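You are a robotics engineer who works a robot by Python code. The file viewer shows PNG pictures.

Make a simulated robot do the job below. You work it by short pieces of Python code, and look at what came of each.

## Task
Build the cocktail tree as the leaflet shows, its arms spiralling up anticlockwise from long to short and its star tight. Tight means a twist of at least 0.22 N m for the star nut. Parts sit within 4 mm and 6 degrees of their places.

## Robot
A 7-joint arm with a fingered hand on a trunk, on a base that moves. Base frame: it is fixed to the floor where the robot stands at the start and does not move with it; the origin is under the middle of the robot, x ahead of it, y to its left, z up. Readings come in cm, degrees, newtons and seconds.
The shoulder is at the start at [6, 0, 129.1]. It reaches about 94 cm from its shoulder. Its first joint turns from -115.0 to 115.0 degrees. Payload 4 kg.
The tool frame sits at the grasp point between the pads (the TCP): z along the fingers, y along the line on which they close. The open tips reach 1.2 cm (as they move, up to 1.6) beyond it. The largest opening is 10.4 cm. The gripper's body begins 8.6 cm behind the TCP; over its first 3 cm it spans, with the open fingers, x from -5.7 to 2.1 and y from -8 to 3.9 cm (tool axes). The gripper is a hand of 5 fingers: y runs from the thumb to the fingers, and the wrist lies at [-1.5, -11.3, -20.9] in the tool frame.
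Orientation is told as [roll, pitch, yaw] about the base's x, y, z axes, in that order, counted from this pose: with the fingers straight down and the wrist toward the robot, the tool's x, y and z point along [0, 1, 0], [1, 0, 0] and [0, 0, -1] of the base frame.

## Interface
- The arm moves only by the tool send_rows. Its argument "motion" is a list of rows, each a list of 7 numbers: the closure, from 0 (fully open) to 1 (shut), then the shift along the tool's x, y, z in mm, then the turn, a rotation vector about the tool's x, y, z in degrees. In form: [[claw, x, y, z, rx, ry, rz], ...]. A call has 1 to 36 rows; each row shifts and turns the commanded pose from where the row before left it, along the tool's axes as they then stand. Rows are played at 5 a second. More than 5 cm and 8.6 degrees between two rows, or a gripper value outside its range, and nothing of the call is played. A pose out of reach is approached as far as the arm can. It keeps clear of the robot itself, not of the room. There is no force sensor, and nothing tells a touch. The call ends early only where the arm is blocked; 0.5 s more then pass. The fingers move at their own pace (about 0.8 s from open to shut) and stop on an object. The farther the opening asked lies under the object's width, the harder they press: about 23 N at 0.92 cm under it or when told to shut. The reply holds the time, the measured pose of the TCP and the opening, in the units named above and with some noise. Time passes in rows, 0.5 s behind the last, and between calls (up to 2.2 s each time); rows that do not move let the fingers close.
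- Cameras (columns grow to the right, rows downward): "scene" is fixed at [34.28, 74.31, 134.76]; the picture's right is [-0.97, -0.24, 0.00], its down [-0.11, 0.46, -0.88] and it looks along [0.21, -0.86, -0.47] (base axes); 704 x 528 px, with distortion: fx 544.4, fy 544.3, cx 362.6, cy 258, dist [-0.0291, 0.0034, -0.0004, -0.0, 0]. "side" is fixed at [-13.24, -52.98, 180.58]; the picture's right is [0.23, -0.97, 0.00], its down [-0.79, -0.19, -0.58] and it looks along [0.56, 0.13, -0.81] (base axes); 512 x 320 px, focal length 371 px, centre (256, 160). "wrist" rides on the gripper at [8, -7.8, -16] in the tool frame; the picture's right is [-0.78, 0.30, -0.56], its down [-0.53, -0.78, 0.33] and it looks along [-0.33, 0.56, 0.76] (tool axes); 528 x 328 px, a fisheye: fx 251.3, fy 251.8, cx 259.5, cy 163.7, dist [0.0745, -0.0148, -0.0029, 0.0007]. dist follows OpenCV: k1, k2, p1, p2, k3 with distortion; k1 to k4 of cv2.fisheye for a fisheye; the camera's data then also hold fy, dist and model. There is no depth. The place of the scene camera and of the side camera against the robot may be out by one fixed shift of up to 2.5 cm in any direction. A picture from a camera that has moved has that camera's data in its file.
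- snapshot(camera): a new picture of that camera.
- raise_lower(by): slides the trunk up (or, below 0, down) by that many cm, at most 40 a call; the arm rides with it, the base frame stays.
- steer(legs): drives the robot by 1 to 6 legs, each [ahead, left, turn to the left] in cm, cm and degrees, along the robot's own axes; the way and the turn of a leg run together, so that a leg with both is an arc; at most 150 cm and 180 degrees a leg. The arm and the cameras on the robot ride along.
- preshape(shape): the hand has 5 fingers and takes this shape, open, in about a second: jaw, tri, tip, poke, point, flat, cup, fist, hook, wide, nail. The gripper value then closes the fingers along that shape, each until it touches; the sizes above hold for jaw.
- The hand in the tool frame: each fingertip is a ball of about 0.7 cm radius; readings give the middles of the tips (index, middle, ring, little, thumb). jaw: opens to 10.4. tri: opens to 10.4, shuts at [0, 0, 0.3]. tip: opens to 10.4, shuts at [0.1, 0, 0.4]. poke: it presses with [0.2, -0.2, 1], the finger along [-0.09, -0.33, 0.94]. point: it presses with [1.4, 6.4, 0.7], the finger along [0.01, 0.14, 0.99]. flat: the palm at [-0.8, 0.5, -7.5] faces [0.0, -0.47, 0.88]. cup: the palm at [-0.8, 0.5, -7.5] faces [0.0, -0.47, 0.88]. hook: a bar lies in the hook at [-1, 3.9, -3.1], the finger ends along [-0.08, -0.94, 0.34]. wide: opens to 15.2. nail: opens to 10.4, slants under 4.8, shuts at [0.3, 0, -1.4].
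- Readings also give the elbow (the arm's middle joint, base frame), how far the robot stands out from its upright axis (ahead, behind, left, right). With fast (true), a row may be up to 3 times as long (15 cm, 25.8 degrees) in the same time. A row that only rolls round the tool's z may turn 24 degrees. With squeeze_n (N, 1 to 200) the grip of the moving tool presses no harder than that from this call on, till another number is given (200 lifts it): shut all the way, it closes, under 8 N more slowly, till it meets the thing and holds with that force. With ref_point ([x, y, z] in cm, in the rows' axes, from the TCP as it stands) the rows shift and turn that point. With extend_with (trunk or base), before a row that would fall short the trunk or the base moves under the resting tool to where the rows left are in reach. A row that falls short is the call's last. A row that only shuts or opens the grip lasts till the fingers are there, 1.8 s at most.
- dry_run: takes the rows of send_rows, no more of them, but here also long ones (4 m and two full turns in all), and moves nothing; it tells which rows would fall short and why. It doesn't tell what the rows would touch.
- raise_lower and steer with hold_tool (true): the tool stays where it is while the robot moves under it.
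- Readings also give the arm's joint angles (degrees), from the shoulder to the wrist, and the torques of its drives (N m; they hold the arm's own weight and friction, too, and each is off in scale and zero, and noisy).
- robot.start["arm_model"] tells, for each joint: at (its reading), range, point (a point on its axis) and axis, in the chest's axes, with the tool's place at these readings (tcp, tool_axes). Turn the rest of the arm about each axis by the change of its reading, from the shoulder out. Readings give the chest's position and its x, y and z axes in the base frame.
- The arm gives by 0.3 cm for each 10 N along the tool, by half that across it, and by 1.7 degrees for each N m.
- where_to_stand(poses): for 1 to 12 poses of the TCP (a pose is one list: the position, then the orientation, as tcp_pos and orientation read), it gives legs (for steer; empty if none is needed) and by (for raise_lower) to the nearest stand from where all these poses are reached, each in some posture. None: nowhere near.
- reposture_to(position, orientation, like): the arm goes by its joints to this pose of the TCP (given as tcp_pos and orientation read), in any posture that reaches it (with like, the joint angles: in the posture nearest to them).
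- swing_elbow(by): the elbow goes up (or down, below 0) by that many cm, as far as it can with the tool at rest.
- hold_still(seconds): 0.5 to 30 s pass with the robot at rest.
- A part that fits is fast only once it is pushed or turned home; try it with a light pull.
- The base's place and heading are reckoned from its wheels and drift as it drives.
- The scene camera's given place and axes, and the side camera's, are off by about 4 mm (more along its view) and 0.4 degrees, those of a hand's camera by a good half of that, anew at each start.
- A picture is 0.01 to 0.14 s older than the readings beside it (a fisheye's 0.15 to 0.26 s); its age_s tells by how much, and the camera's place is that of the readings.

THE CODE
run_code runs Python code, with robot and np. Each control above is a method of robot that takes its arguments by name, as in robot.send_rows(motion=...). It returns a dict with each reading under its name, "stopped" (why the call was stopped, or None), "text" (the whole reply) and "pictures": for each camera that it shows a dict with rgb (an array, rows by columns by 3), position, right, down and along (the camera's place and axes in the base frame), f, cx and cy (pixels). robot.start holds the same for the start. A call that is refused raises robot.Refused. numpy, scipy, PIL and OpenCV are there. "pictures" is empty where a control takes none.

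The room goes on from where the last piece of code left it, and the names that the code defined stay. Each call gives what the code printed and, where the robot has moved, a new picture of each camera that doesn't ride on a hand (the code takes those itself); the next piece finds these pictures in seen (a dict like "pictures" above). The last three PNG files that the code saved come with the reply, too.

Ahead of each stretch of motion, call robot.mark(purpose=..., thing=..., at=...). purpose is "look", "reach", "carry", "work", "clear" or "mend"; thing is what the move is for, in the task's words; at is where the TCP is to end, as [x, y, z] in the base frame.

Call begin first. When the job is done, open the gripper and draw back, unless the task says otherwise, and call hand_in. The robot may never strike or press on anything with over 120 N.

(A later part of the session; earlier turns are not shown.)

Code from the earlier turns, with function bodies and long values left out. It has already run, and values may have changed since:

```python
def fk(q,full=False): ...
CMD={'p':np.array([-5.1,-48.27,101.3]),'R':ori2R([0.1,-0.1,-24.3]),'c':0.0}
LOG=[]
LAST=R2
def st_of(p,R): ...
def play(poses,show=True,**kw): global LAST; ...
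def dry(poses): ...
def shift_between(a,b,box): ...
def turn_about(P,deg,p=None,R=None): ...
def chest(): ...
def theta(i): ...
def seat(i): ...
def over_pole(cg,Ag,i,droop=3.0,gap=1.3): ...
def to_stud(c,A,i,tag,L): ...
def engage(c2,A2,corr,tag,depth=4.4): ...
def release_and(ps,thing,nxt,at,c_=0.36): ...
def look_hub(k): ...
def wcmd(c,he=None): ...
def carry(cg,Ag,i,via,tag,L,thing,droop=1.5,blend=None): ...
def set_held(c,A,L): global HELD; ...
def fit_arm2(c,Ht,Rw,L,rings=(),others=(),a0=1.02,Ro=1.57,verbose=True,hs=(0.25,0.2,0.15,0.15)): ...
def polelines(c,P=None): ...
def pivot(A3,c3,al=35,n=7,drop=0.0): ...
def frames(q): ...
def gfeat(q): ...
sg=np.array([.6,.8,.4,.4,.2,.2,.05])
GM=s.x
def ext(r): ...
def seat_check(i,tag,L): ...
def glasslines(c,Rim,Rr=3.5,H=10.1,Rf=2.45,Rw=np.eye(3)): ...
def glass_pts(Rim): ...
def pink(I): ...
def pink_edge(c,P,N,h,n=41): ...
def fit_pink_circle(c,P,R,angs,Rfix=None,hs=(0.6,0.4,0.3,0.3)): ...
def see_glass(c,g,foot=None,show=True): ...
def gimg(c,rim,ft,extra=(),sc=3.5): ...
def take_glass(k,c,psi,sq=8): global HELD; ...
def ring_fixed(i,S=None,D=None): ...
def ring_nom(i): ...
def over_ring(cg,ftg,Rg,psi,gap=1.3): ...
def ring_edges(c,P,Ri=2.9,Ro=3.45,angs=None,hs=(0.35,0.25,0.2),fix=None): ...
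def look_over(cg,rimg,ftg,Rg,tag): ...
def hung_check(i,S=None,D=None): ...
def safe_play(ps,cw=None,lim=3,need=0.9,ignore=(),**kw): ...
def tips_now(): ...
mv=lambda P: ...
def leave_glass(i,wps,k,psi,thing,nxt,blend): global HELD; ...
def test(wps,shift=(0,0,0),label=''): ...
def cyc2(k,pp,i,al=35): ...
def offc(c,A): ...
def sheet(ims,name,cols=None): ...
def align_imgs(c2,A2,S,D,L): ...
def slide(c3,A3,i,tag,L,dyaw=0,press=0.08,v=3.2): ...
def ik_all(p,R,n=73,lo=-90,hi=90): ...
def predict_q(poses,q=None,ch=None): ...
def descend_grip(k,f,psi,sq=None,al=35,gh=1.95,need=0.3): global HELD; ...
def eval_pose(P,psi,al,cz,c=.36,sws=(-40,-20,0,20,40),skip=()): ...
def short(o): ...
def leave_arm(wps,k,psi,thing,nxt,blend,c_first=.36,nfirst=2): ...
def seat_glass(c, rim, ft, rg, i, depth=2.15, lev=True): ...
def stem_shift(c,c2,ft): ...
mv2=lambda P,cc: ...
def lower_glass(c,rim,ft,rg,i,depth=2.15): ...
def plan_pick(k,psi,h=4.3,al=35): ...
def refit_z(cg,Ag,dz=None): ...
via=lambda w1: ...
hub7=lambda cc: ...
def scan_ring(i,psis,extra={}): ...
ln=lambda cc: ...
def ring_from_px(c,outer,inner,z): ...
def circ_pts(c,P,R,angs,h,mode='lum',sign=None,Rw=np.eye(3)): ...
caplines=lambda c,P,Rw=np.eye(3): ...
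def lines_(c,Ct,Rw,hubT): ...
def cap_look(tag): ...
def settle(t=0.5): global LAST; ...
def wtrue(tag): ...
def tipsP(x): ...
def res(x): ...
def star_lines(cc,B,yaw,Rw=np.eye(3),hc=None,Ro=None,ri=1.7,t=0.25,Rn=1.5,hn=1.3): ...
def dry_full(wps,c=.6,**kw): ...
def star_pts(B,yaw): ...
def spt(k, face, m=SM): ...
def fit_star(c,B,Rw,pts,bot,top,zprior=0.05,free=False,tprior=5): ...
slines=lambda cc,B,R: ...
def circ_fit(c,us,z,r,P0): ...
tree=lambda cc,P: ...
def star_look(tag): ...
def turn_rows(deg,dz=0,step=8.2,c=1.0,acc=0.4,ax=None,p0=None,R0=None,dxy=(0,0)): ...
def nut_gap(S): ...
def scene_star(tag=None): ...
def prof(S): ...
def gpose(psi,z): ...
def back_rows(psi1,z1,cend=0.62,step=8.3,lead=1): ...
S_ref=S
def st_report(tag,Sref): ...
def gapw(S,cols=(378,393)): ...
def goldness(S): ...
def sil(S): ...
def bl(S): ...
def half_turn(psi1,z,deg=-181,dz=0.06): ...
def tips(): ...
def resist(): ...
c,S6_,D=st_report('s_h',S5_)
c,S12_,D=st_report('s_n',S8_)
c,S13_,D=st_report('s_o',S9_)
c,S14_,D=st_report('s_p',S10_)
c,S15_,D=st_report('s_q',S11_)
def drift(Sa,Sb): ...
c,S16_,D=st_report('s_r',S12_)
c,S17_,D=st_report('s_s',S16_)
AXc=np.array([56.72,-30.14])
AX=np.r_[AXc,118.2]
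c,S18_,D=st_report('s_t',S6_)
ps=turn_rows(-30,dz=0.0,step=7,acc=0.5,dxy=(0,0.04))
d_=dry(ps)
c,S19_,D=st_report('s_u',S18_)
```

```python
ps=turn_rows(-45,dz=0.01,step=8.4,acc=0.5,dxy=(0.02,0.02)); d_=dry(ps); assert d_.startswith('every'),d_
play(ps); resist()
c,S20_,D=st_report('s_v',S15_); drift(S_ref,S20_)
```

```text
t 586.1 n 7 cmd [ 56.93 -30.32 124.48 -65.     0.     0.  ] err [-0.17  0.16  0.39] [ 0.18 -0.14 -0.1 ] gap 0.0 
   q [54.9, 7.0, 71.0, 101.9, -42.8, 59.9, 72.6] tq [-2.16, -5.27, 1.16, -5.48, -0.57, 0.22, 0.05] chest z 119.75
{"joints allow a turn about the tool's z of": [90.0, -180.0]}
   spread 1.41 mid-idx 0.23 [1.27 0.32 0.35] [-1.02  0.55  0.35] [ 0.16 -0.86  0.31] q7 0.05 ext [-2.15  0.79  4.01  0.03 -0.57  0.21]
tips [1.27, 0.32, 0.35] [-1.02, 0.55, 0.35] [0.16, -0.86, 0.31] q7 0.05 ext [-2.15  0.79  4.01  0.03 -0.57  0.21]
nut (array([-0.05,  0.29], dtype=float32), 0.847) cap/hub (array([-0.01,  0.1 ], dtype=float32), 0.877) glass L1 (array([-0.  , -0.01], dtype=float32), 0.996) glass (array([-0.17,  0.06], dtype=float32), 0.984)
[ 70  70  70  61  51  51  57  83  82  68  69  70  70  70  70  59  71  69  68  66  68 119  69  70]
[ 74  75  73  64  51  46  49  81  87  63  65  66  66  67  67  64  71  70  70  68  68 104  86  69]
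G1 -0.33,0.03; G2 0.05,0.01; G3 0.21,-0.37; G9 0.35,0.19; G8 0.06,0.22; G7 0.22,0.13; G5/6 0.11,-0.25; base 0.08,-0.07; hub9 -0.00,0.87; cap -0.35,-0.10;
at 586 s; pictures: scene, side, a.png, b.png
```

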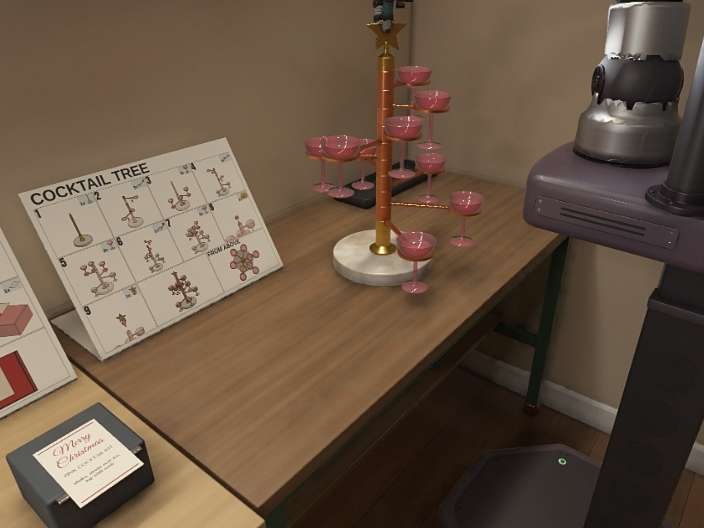

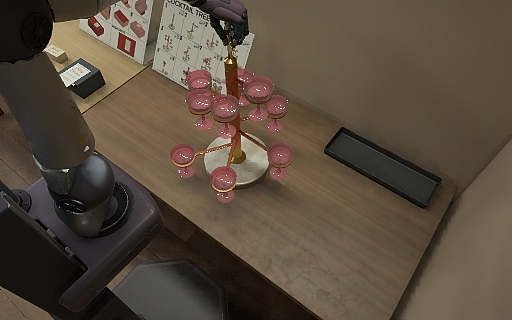

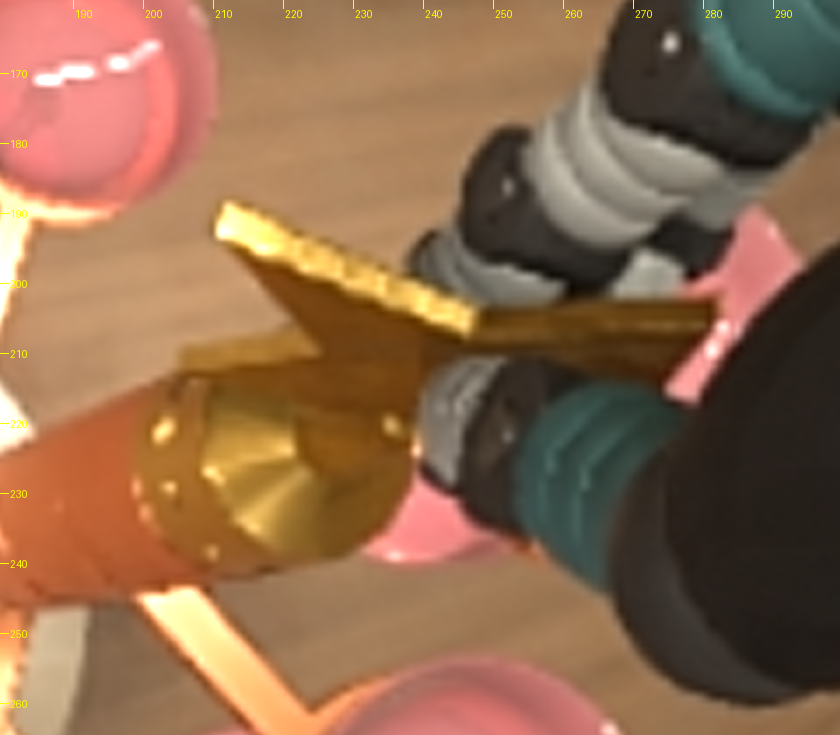

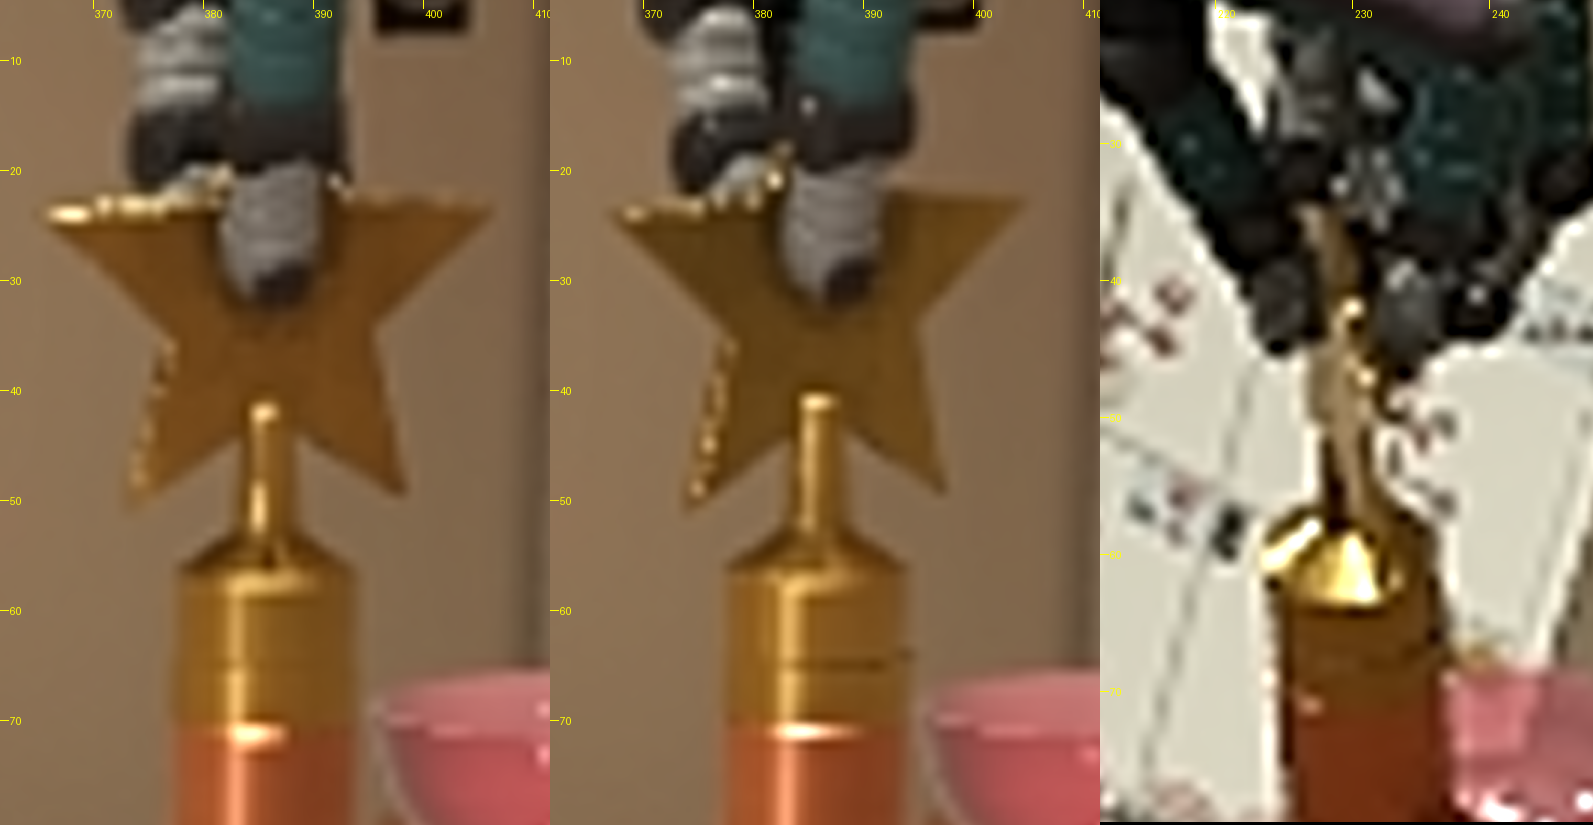

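```python
ps=turn_rows(-45,dz=0.0,step=8.4,acc=0.5,dxy=(0.04,0.02)); d_=dry(ps); assert d_.startswith('every'),d_
play(ps); resist()
c,S21_,D=st_report('s_w',S12_); drift(S_ref,S21_); print('star',shift_between(bl(S_ref),bl(S21_),(370,33,402,58)))
```

```text
t 588.8 n 7 cmd [  56.78  -30.39  124.48 -110.      0.      0.  ] err [-0.2   0.19  0.46] [ 0.26  0.12 -0.3 ] gap 0.0 
   q [27.1, 23.8, 57.5, 86.5, -52.5, 98.4, 117.8] tq [-0.46, -16.66, 2.19, -5.58, -1.42, 0.2, 0.07] chest z 119.65
{"joints allow a turn about the tool's z of": [40.0, -230.0]}
   spread 1.37 mid-idx 0.12 [1.14 0.35 0.43] [-0.68  0.47  0.25] [ 0.05 -0.9   0.33] q7 0.07 ext [-0.15  2.68  0.44  0.18  0.09 -0.29]
tips [1.14, 0.35, 0.43] [-0.68, 0.47, 0.25] [0.05, -0.9, 0.33] q7 0.07 ext [-0.15  2.68  0.44  0.18  0.09 -0.29]
nut (array([-0.01,  0.66], dtype=float32), 0.955) cap/hub (array([-0.05,  0.21], dtype=float32), 0.933) glass L1 (array([ 0.02, -0.05], dtype=float32), 0.978) glass (array([-0.29,  0.05], dtype=float32), 0.97)
[ 75  74  67  59  65  71  84  91  69  68  69  69  69  69  67  67  71  69  69  67  69 115  70  71]
[ 76  71  70  65  60  72  76  99  86  63  65  66  67  67  67  62  69  69  68  67  67 104  94  68]
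G1 -0.34,0.06; G2 0.07,-0.01; G3 0.20,-0.30; G9 0.47,0.11; G8 0.01,0.19; G7 0.31,0.02; G5/6 0.14,-0.34; base 0.03,0.01; hub9 -0.02,1.06; cap -0.29,-0.22; 
star (array([-0.07,  2.51], dtype=float32), 0.986)
at 589 s; pictures: scene, side, a.png, b.png
```

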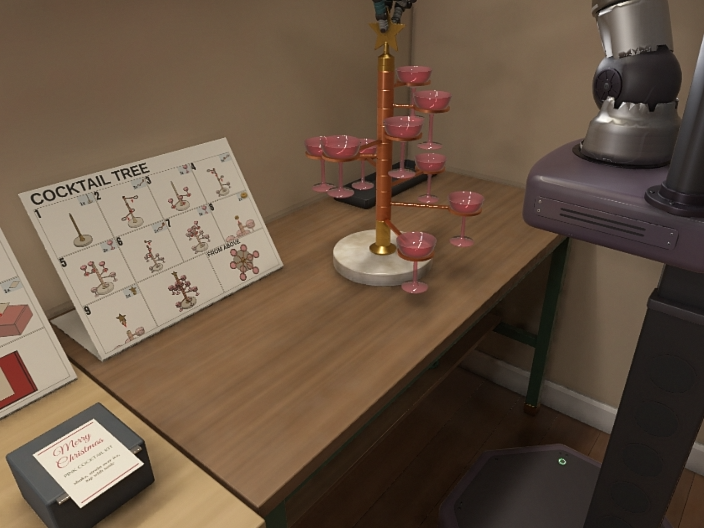

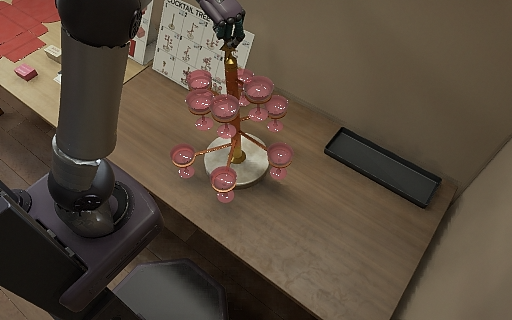

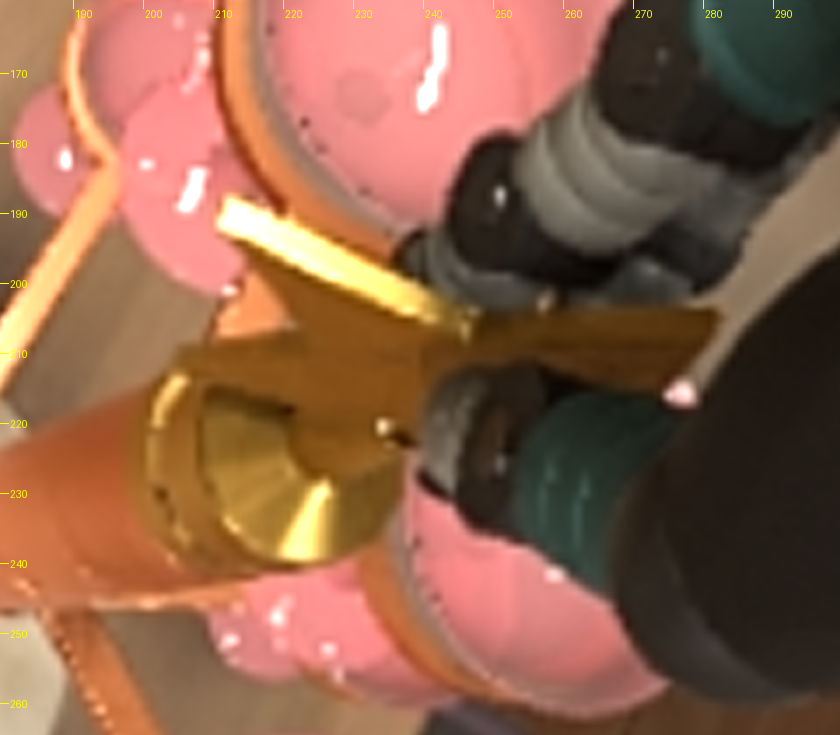

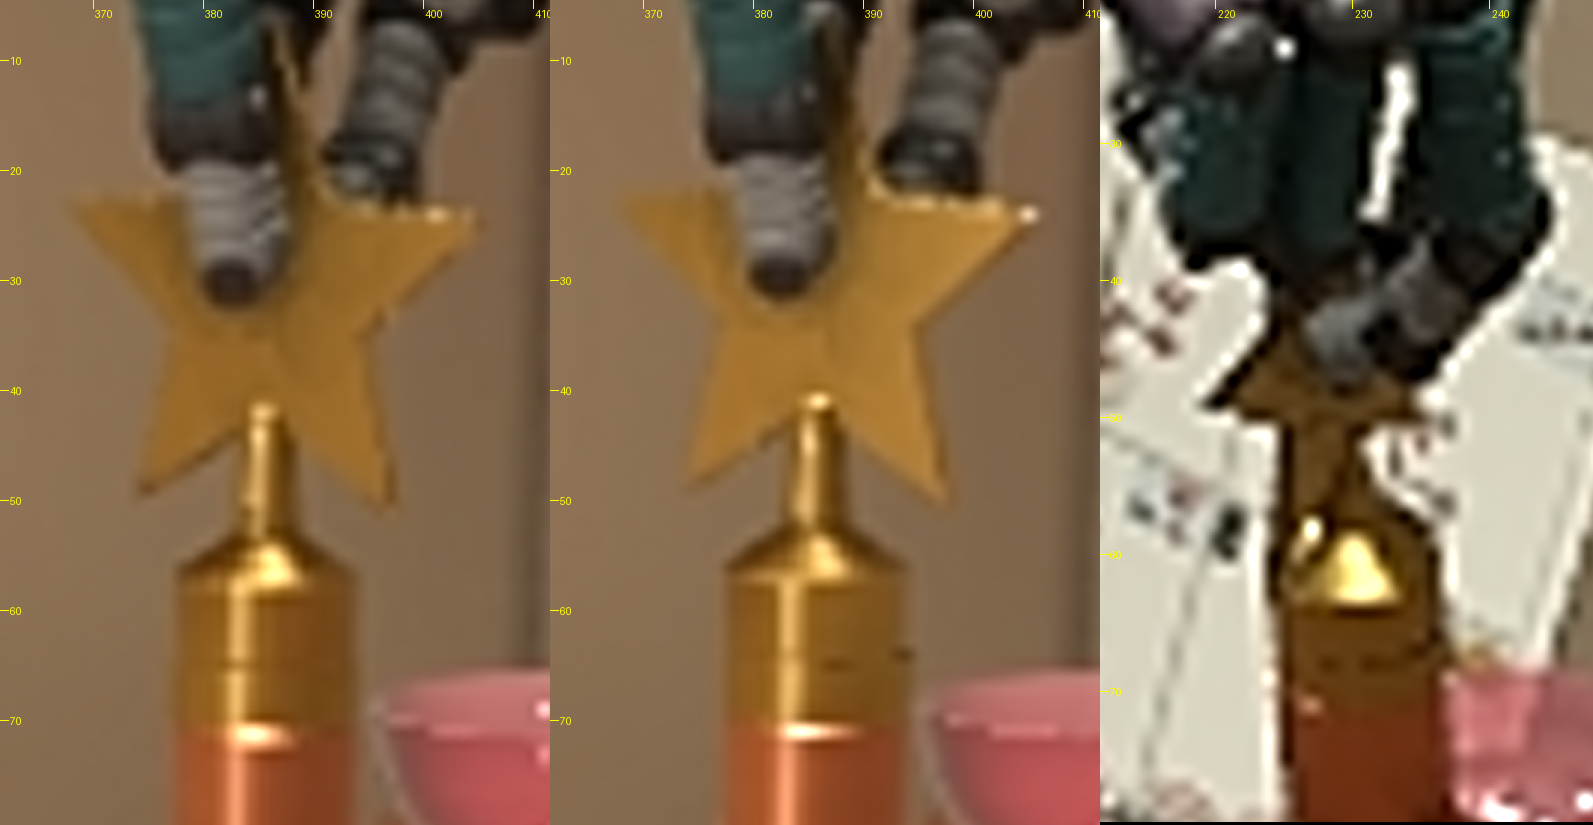

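```python
AXc=np.array([56.80,-30.12]); AX=np.r_[AXc,118.2]
ps=back_rows(73,124.42,cend=0.7); d_=dry(ps); assert d_.startswith('every'),d_
robot.mark(purpose='reach',thing='star nut',at=[float(x) for x in ps[-1][0]])
play(ps)
robot.mark(purpose='work',thing='star nut',at=[float(x) for x in turn_about(AX,-120)[0]])
play([(CMD['p'],CMD['R'],1.0)]*2+turn_rows(-42,dz=0.01,step=8.4,acc=0.5)); resist()
c,S22_,D=st_report('s_x',S13_); drift(S_ref,S22_)
```

```text
t 600.2 n 26 cmd [ 56.83 -29.85 124.42  73.     0.     0.  ] err [-0.12  0.16  0.4 ] [ 0.32  0.01 -0.3 ] gap 3.0 
   q [52.3, 36.1, 65.3, 77.1, 4.9, 85.4, -89.5] tq [-0.7, -18.9, 4.74, -5.16, 1.08, -0.13, 0.09] chest z 119.71
{"joints allow a turn about the tool's z of": [160.0, -50.0]}
t 603.4 n 9 cmd [ 57.01 -29.94 124.41  31.     0.     0.  ] err [-0.11  0.18  0.41] [ 0.45  0.03 -0.1 ] gap 0.0 
   q [63.9, 18.2, 62.6, 93.7, 18.4, 59.6, -67.1] tq [-1.39, -12.19, 3.35, -6.42, 1.31, -0.52, 0.23] chest z 119.71
{"joints allow a turn about the tool's z of": [120.0, -90.0]}
   spread 1.45 mid-idx 0.33 [0.75 0.19 0.26] [-0.74  0.52  0.38] [-0.09 -0.93  0.22] q7 0.23 ext [-0.83 -0.6   0.33 -0.18  0.17  0.04]
tips [0.75, 0.19, 0.26] [-0.74, 0.52, 0.38] [-0.09, -0.93, 0.22] q7 0.23 ext [-0.83 -0.6   0.33 -0.18  0.17  0.04]
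nut (array([-0.05,  0.6 ], dtype=float32), 0.972) cap/hub (array([-0.01,  0.23], dtype=float32), 0.932) glass L1 (array([ 0.03, -0.08], dtype=float32), 0.974) glass (array([-0.28,  0.04], dtype=float32), 0.965)
[ 68  67  68  74  77  83  98 105  68  65  67  67  67  69  67  66  70  69  68  67  69 117  70  71]
[ 69  68  68  68  77  86  95 113  88  64  66  67  68  69  70  63  70  70  70  69  68 105  98  69]
G1 -0.37,0.07; G2 0.07,0.03; G3 0.20,-0.38; G9 0.69,0.21; G8 0.01,0.11; G7 0.30,-0.08; G5/6 0.14,-0.37; base 0.03,-0.09; hub9 -0.01,0.96; cap -0.37,-0.24;
at 603 s; pictures: scene, side, a.png, b.png
```

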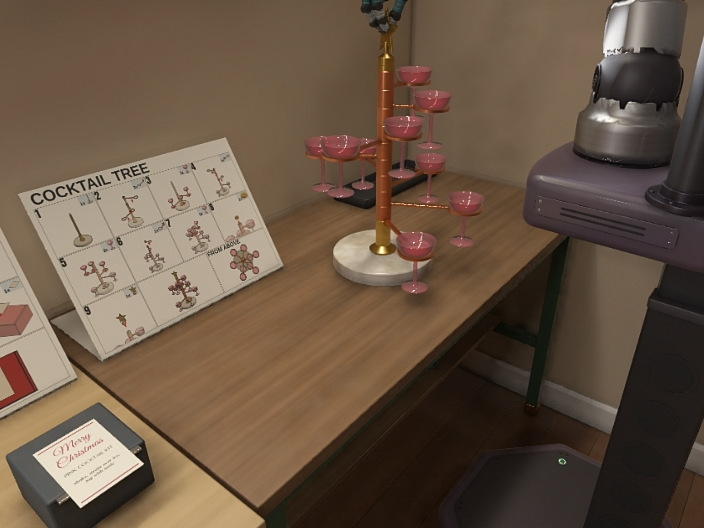

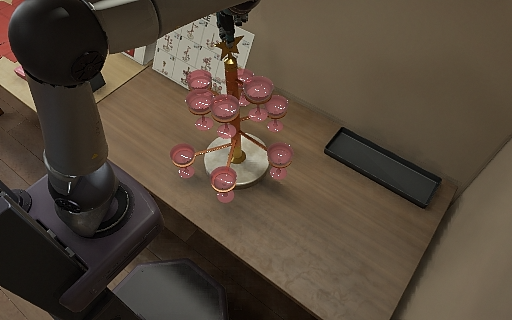

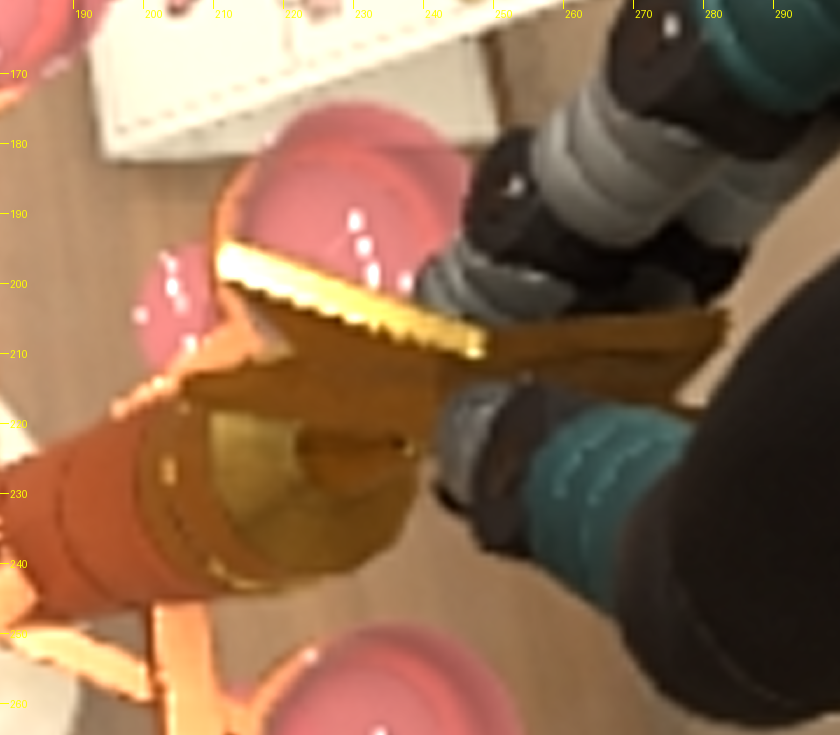

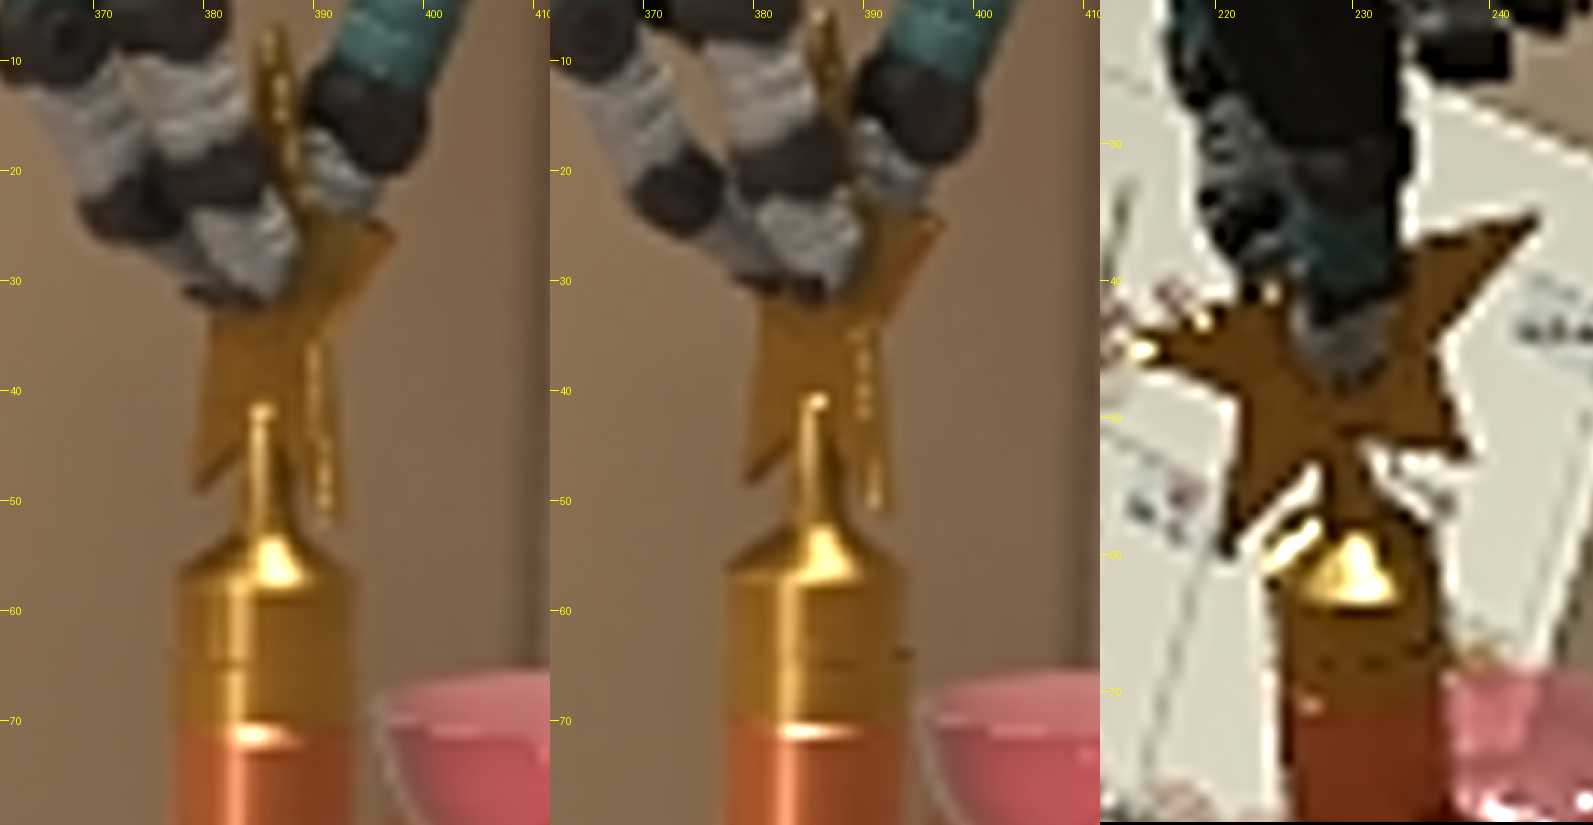

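```python
ps=turn_rows(-45,dz=0.01,step=8.4,acc=0.5); d_=dry(ps); assert d_.startswith('every'),d_
play(ps); resist()
c,S23_,D=st_report('s_y',S14_); drift(S_ref,S23_)
```

```text
t 605.4 n 7 cmd [ 57.07 -30.14 124.4  -14.     0.     0.  ] err [-0.04  0.4   0.46] [ 0.61 -0.46  0.  ] gap 0.0 
   q [62.2, -0.8, 57.1, 105.0, 16.0, 40.3, -24.0] tq [0.04, -5.87, -0.49, -7.76, -0.03, -1.32, 0.14] chest z 119.76
{"joints allow a turn about the tool's z of": [30.0, -130.0]}
   spread 1.82 mid-idx 1.06 [ 0.74 -0.22  0.21] [-0.95  0.84  0.34] [-0.42 -0.98  0.18] q7 0.14 ext [-1.8   3.59  0.39 -0.11 -0.27  0.05]
tips [0.74, -0.22, 0.21] [-0.95, 0.84, 0.34] [-0.42, -0.98, 0.18] q7 0.14 ext [-1.8   3.59  0.39 -0.11 -0.27  0.05]
nut (array([-0.04,  0.55], dtype=float32), 0.876) cap/hub (array([-0.02,  0.23], dtype=float32), 0.926) glass L1 (array([0.01, 0.05], dtype=float32), 0.988) glass (array([-0.23,  0.07], dtype=float32), 0.972)
[ 81  81  71  73  76  77  93 101  65  62  63  64  64  65  66  62  69  68  67  66  68 119  70  70]
[ 78  79  72  71  80  84  92 108  87  66  67  68  68  68  67  64  68  68  67  67  66  98  98  69]
G1 -0.39,0.08; G2 0.08,0.04; G3 0.22,-0.37; G9 0.85,0.17; G8 -0.05,0.15; G7 0.28,-0.08; G5/6 0.11,-0.44; base 0.05,-0.11; hub9 0.14,0.13; cap -0.42,-0.29;
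at 605 s; pictures: scene, side, a.png, b.png
```

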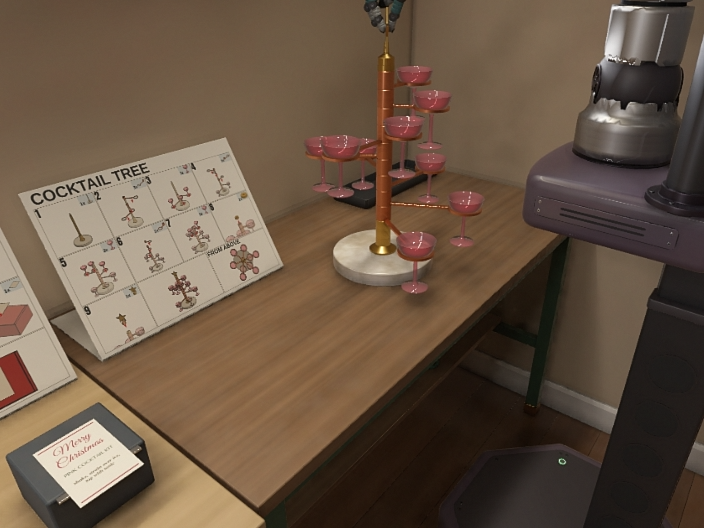

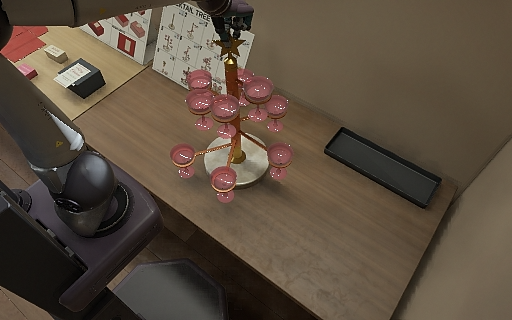

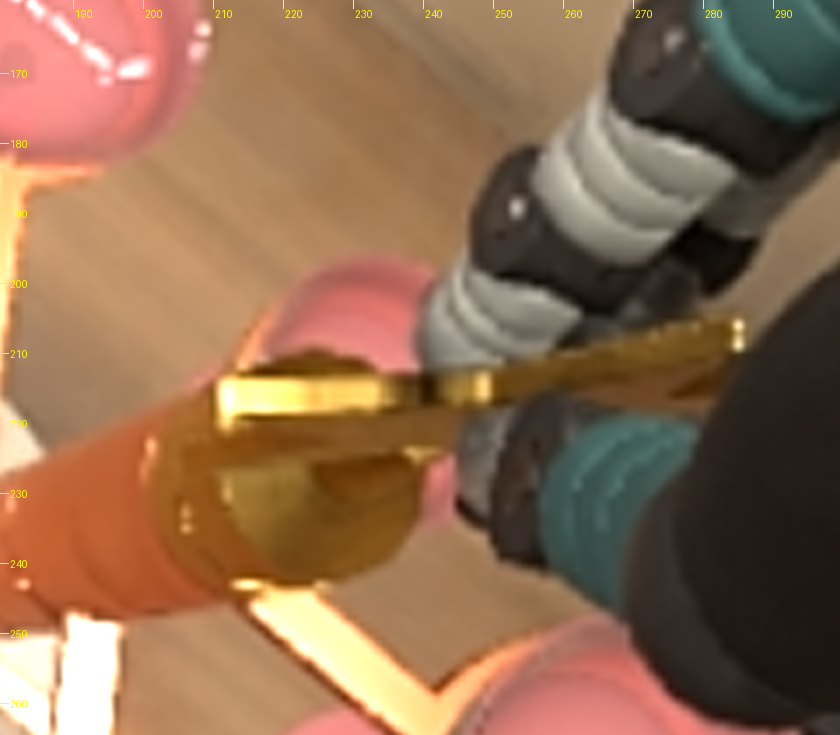

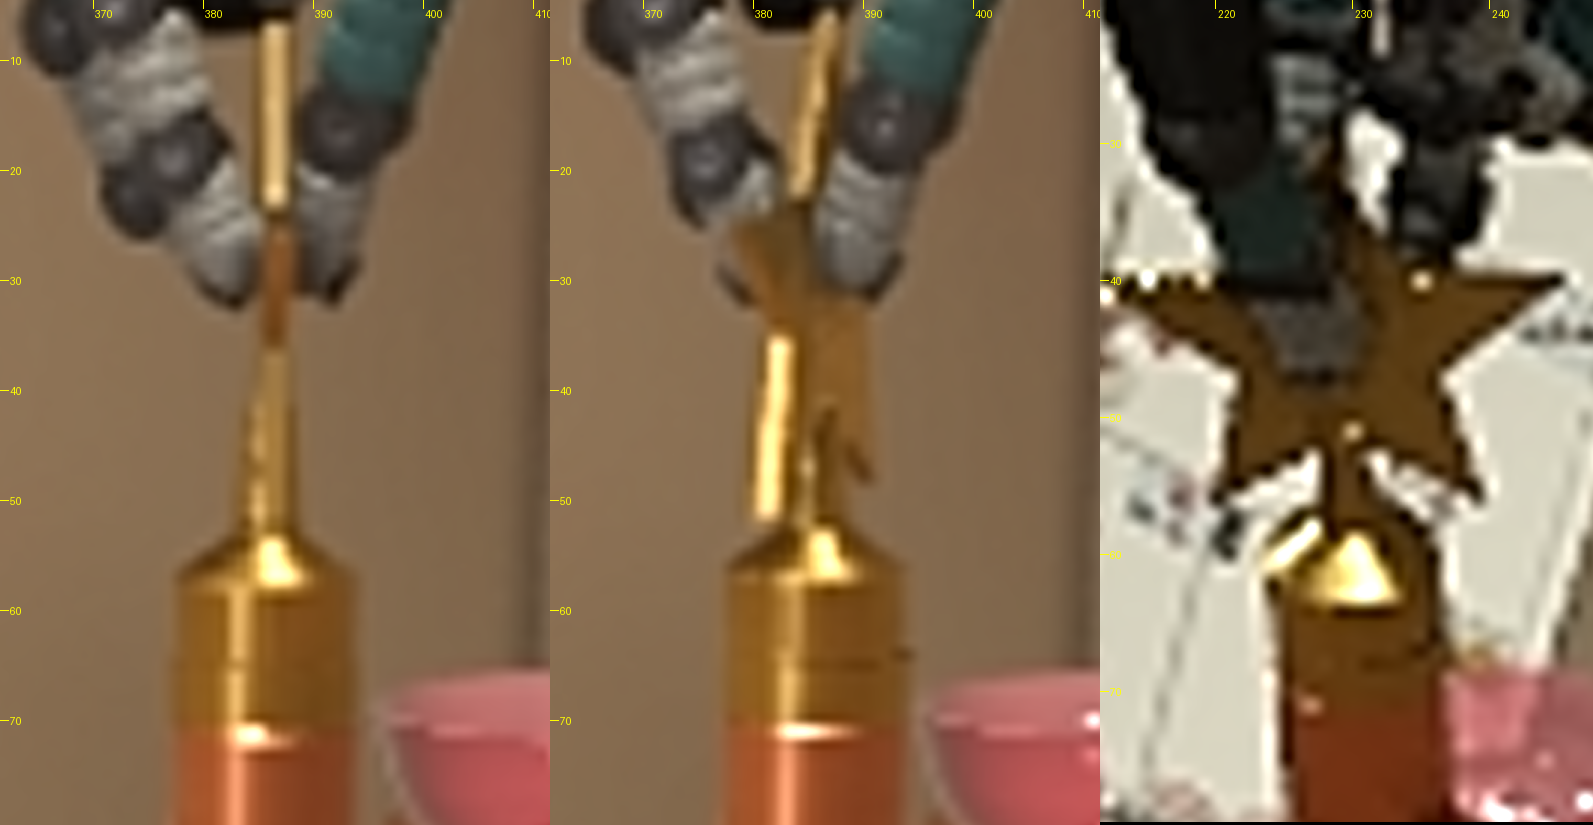

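```python
r=robot.snapshot(camera='scene'); print([k for k in r]); print(r['text'][:900])
q=np.array(LAST['joint angles']); p,R,js,ax=fk(q,True)
for i,(a,j) in enumerate(zip(ax,js)): print(i+1,'force lever (m, tool axes)',(R.T@np.cross(a,(p-j)/100)).round(3),'axis',(R.T@a).round(2))
print(sg,GM.round(3))
```

```text
['stopped', 'text', 'taken', 'pictures']
taken
1 force lever (m, tool axes) [-0.44 -0.07 -0.01] axis [-0.01 -0.    1.  ]
2 force lever (m, tool axes) [-0.05  0.01  0.2 ] axis [0.3  0.95 0.01]
3 force lever (m, tool axes) [0.44 0.07 0.01] axis [ 0.02  0.   -1.  ]
4 force lever (m, tool axes) [ 0.07 -0.29  0.44] axis [0.96 0.27 0.02]
5 force lever (m, tool axes) [ 0.17  0.06 -0.04] axis [-0.26  0.93  0.25]
6 force lever (m, tool axes) [ 0.1 -0.2  0.1] axis [ 0.91  0.32 -0.24]
7 force lever (m, tool axes) [ 0.04  0.01 -0.01] axis [-0.   0.6  0.8]
[0.6  0.8  0.4  0.4  0.2  0.2  0.05] [ 6.68  2.14  0.01  0.93  1.06  0.    0.02 -0.02 -0.02  0.01  0.01 -0.   -1.84 -3.04  0.38  0.73  0.2  -0.03  0.14]
at 605 s; pictures: none, as the robot has not moved
```

```python
def twist(r,sM=0.05,sF=4.0,s7=0.04):
    q=np.array(r['joint angles']); dt=np.array(r['joint torques'])-((gfeat(q)@GM[:5])*(1+GM[5:12])+GM[12:]); ch=np.array(r['chest axes']).T; p,R,js,ax=fk(q,True)
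    J=np.array([np.r_[ch@np.cross(a,(p-j)/100),ch@a] for a,j in zip(ax,js)])
    s=sg.copy(); s[6]=s7
    A_=np.vstack([J/s[:,None],np.diag([1/sF]*3+[1/sM]*2+[0.01])]); w=np.linalg.lstsq(A_,np.r_[-dt/s,np.zeros(6)],rcond=None)[0]
    return w,dt
for L in LOG[-42:]:
    r=L['r']; w,dt=twist(r); print(r['time'],'psi %.0f'%st_of(L['p'],L['R'])[3],'gap',r['finger_gap'],'F',w[:3].round(1),'Mz %.2f'%w[5],'dt',dt[4:].round(2),'yaw err %.2f'%L['er'][2])
```

```text
439.3 psi 12 gap 2.11 F [-1.   0.1  2.1] Mz -0.02 dt [-0.07 -0.09 -0.04] yaw err -0.10
440.4 psi 12 gap 2.15 F [-0.3  1.4  4.1] Mz -0.04 dt [-0.48 -0.18 -0.12] yaw err -0.10
442.1 psi 12 gap 5.0 F [-0.5  0.3  1.3] Mz -0.00 dt [-0.16 -0.02 -0.02] yaw err -0.20
447.8 psi 139 gap 5.0 F [-0.3  0.2  0.6] Mz -0.01 dt [-0.11 -0.02 -0.01] yaw err 0.20
449.2 psi 139 gap 3.25 F [0.3 0.5 3.5] Mz -0.04 dt [-0.27 -0.08 -0.04] yaw err 0.20
452.6 psi 139 gap 0.14 F [0.5 0.2 2.6] Mz -0.01 dt [-0.14  0.04 -0.01] yaw err 0.20
458.5 psi 70 gap 0.14 F [ 0.3 -0.1 -0.2] Mz -0.11 dt [ 0.12  0.14 -0.08] yaw err 0.10
459.9 psi 70 gap 0.15 F [-0.7 -0.2 -0.4] Mz -0.03 dt [ 0.2  -0.11 -0.04] yaw err 0.08
461.0 psi 70 gap 0.17 F [-0.2 -0.   6.2] Mz 0.03 dt [-0.97 -0.17 -0.03] yaw err 0.16
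464.4 psi -25 gap 0.03 F [-2.7  1.2 -1.9] Mz 0.06 dt [ 0.01 -0.85  0.1 ] yaw err -0.02
467.3 psi -110 gap 0.03 F [-1.9  0.4 -0.8] Mz 0.02 dt [-0.59 -0.18  0.09] yaw err 0.18
474.2 psi 74 gap 3.81 F [-0.1 -0.2  2.2] Mz 0.02 dt [-0.17  0.04  0.  ] yaw err 0.10
479.6 psi -18 gap 0.0 F [-3.3 -0.2  0.8] Mz 0.01 dt [ 0.24 -0.47  0.08] yaw err 0.10
480.3 psi -18 gap 0.0 F [-3.7  0.2 -3.4] Mz -0.05 dt [ 0.44 -0.95  0.07] yaw err -0.00
483.7 psi -110 gap 0.0 F [-0.8 -1.4 -0.7] Mz -0.11 dt [ 0.14 -0.2  -0.09] yaw err 0.30
491.2 psi 71 gap 3.23 F [-0.5 -0.2  2.6] Mz -0.04 dt [-0.17  0.01 -0.06] yaw err -0.30
497.6 psi -110 gap 0.0 F [ 7.8 -1.8 -2.1] Mz -0.03 dt [ 0.54  2.06 -0.29] yaw err -0.00
504.9 psi 71 gap 3.29 F [-0.3 -0.5  1.6] Mz 0.04 dt [-0.07  0.04  0.03] yaw err -0.30
511.4 psi -110 gap 0.0 F [ 1.7  2.2 -3.8] Mz -0.01 dt [-1.04  0.82  0.03] yaw err -0.10
522.1 psi 72 gap 3.23 F [-0.5  0.1  1.1] Mz 0.01 dt [-0.22 -0.03 -0.01] yaw err 0.10
525.5 psi 10 gap 0.0 F [-3.8  2.8  0.8] Mz 0.12 dt [ 0.11 -1.11  0.  ] yaw err 0.00
527.6 psi -40 gap 0.0 F [ 3.4  1.2 -2.1] Mz 0.09 dt [-0.81  0.58 -0.04] yaw err -0.30
530.2 psi -104 gap 0.0 F [ 4.9 -0.2 -2.4] Mz 0.07 dt [-0.07  1.48 -0.09] yaw err -0.10
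537.2 psi 79 gap 3.06 F [-0.1 -0.7  1.5] Mz 0.07 dt [-0.04  0.06  0.06] yaw err -0.30
541.3 psi 31 gap 0.0 F [0.1 0.3 0.2] Mz 0.05 dt [-0.13  0.06  0.03] yaw err -0.40
543.2 psi -14 gap 0.0 F [1.  1.4 1.6] Mz 0.07 dt [-0.55  0.1  -0.02] yaw err -0.20
545.0 psi -59 gap 0.0 F [ 5.1  0.3 -0.9] Mz 0.02 dt [-0.36  1.37 -0.17] yaw err -0.00
546.9 psi -104 gap 0.0 F [ 7.7 -2.5 -1.8] Mz -0.05 dt [ 0.62  2.   -0.33] yaw err -0.40
557.6 psi 77 gap 3.16 F [-0.4 -0.2  1.4] Mz -0.12 dt [-0.07  0.02 -0.11] yaw err -0.50
560.7 psi 31 gap 0.0 F [-1.3  3.9  2.6] Mz 0.05 dt [-0.67 -0.79 -0.14] yaw err -0.30
562.5 psi -14 gap 0.05 F [-1.1  5.1  2.2] Mz 0.01 dt [-1.   -0.74 -0.15] yaw err -0.20
564.5 psi -54 gap 0.04 F [ 6.   1.4 -0.5] Mz -0.00 dt [-0.76  1.55 -0.23] yaw err -0.20
566.3 psi -96 gap 0.02 F [ 4.6 -1.2 -1.8] Mz 0.03 dt [ 0.14  1.29 -0.14] yaw err 0.10
568.0 psi -126 gap 0.02 F [ 5.  -2.5 -1.4] Mz -0.02 dt [ 0.64  1.35 -0.2 ] yaw err -0.30
578.7 psi 56 gap 3.38 F [ 0.  -0.2  0.4] Mz -0.00 dt [-0.01  0.07  0.  ] yaw err -0.10
582.3 psi 10 gap 0.0 F [-1.   3.1  1.2] Mz -0.01 dt [-0.43 -0.58 -0.13] yaw err -0.40
584.2 psi -20 gap 0.0 F [0.8 0.5 3.9] Mz -0.00 dt [-0.55  0.52 -0.07] yaw err -0.10
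586.1 psi -65 gap 0.0 F [0.8 0.4 3.1] Mz -0.05 dt [-0.02  0.54 -0.1 ] yaw err -0.10
588.8 psi -110 gap 0.0 F [-0.6  2.9  0.1] Mz -0.22 dt [-0.81 -0.19 -0.08] yaw err -0.30
600.2 psi 73 gap 3.0 F [-0.2  0.3  0.1] Mz -0.05 dt [-0.04 -0.11 -0.06] yaw err -0.30
603.4 psi 31 gap 0.0 F [-1.1 -0.9  0. ] Mz 0.07 dt [ 0.37 -0.15  0.08] yaw err -0.10
605.4 psi -14 gap 0.0 F [-0.4  2.9  0.1] Mz 0.09 dt [-0.49 -0.45 -0.01] yaw err 0.00
at 605 s; pictures: none, as the robot has not moved
```

```python
def tw():
    w,dt=twist(LOG[-1]['r']); print('   F',w[:3].round(1),'Mz %.2f'%w[5],'dt',dt[4:].round(2)); return w
ps=turn_rows(-20,dz=0.0,step=5,acc=0.5); d_=dry(ps); assert d_.startswith('every'),d_
play(ps); resist(); tw()
c,S24_,D=st_report('s_z',S23_); drift(S_ref,S24_)
```

```text
t 607.2 n 6 cmd [ 57.05 -30.23 124.4  -34.     0.     0.  ] err [0.08 0.52 0.53] [ 0.22 -0.39  0.2 ] gap 0.0 
   q [62.5, -3.2, 62.4, 106.0, -5.0, 38.7, 13.5] tq [-0.02, -4.45, -0.94, -6.6, -0.53, -0.45, 0.29] chest z 119.76
{"joints allow a turn about the tool's z of": [10.0, -150.0]}
   spread 1.89 mid-idx 1.00 [ 0.71 -0.09  0.19] [-0.74  0.91  0.55] [-0.42 -0.98  0.18] q7 0.29 ext [ 0.26  2.43  1.16 -0.03 -0.35  0.38]
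   F [1.9 1.9 0.8] Mz 0.31 dt [-0.61  0.49  0.14]
tips [0.71, -0.09, 0.19] [-0.74, 0.91, 0.55] [-0.42, -0.98, 0.18] q7 0.29 ext [ 0.26  2.43  1.16 -0.03 -0.35  0.38]
nut (array([-0.16,  0.28], dtype=float32), 0.772) cap/hub (array([-0.05,  0.14], dtype=float32), 0.983) glass L1 (array([ 0.01, -0.01], dtype=float32), 0.998) glass (array([0.02, 0.02], dtype=float32), 0.996)
[ 78  79  72  71  80  84  92 108  87  66  67  68  68  68  67  64  68  68  67  67  66  98  98  69]
[ 81  81  76  68  70  75  79  94  84  64  65  66  66  69  71  65  69  68  68  67  66  93 100  69]
G1 -0.38,0.06; G2 0.07,0.04; G3 0.18,-0.31; G9 0.99,0.24; G8 -0.06,0.11; G7 0.28,-0.06; G5/6 0.07,-0.44; base 0.08,-0.10; hub9 -0.01,0.92; cap -0.51,-0.20;
at 607 s; pictures: scene, side, a.png, b.png
```

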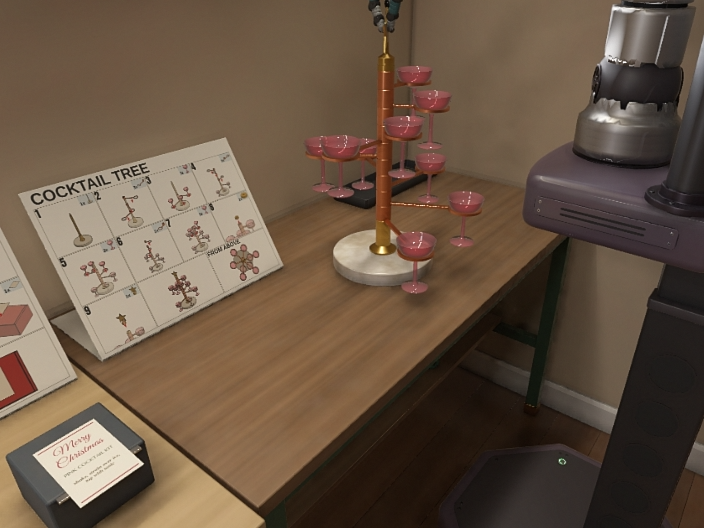

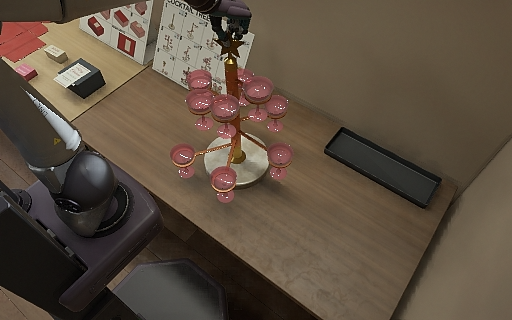

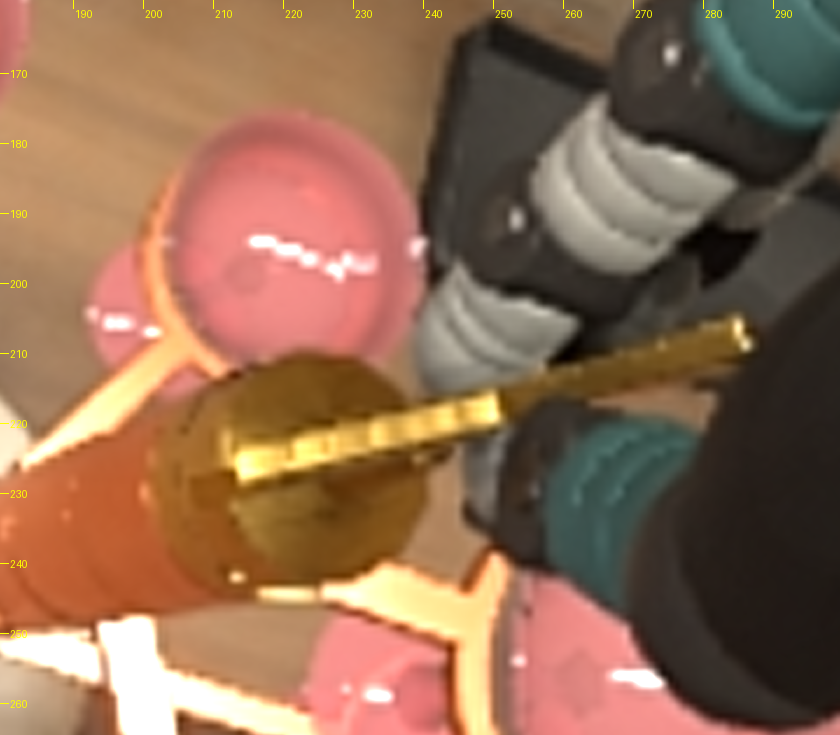

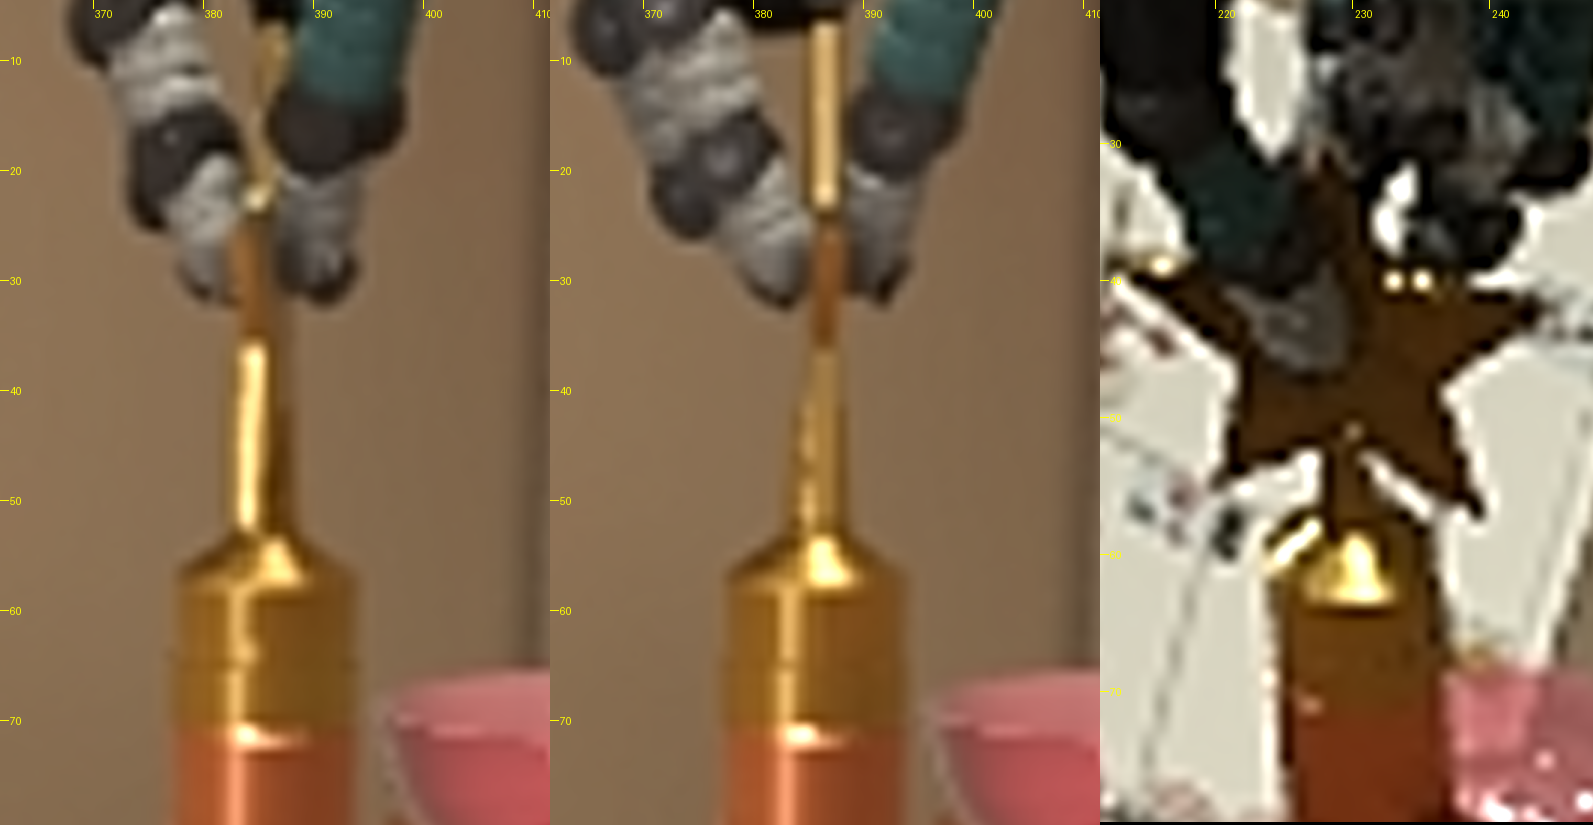

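```python
ps=turn_rows(-14,dz=0.0,step=4,acc=0.5); d_=dry(ps); assert d_.startswith('every'),d_
play(ps+[ps[-1]]); resist(); tw()
c,S25_,D=st_report('s_z2',S24_); drift(S_ref,S25_)
```

```text
t 608.7 n 6 cmd [ 57.02 -30.29 124.4  -48.     0.     0.  ] err [0.06 0.49 0.52] [ 0.48 -0.38  0.6 ] gap 0.0 
   q [70.5, -0.9, 76.1, 104.7, -22.6, 44.5, 41.1] tq [2.66, -2.1, -2.17, -6.94, -1.46, 0.22, 0.27] chest z 119.76
{"joints allow a turn about the tool's z of": [0.0, -170.0]}
   spread 2.03 mid-idx 1.15 [ 0.78 -0.1   0.24] [-0.82  1.05  0.47] [-0.42 -0.98  0.18] q7 0.27 ext [ 1.64  6.63  0.14 -0.21 -0.32  0.4 ]
   F [ 3.2  5.7 -0.1] Mz 0.39 dt [-1.25  0.96  0.12]
tips [0.78, -0.1, 0.24] [-0.82, 1.05, 0.47] [-0.42, -0.98, 0.18] q7 0.27 ext [ 1.64  6.63  0.14 -0.21 -0.32  0.4 ]
nut (array([-0.39,  0.13], dtype=float32), 0.709) cap/hub (array([-0.02, -0.02], dtype=float32), 0.994) glass L1 (array([0.  , 0.04], dtype=float32), 0.989) glass (array([-0.01, -0.  ], dtype=float32), 0.999)
[ 81  81  76  68  70  75  79  94  84  64  65  66  66  69  71  65  69  68  68  67  66  93 100  69]
[90 85 78 67 69 74 75 92 86 67 68 69 70 70 71 64 68 69 69 68 68 91 96 69]
G1 -0.38,0.05; G2 0.06,0.09; G3 0.19,-0.31; G9 1.09,0.23; G8 -0.03,0.09; G7 0.30,-0.08; G5/6 0.11,-0.43; base 0.07,-0.10; hub9 0.00,0.95; cap -0.52,-0.24;
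at 609 s; pictures: scene, side, a.png, b.png
```

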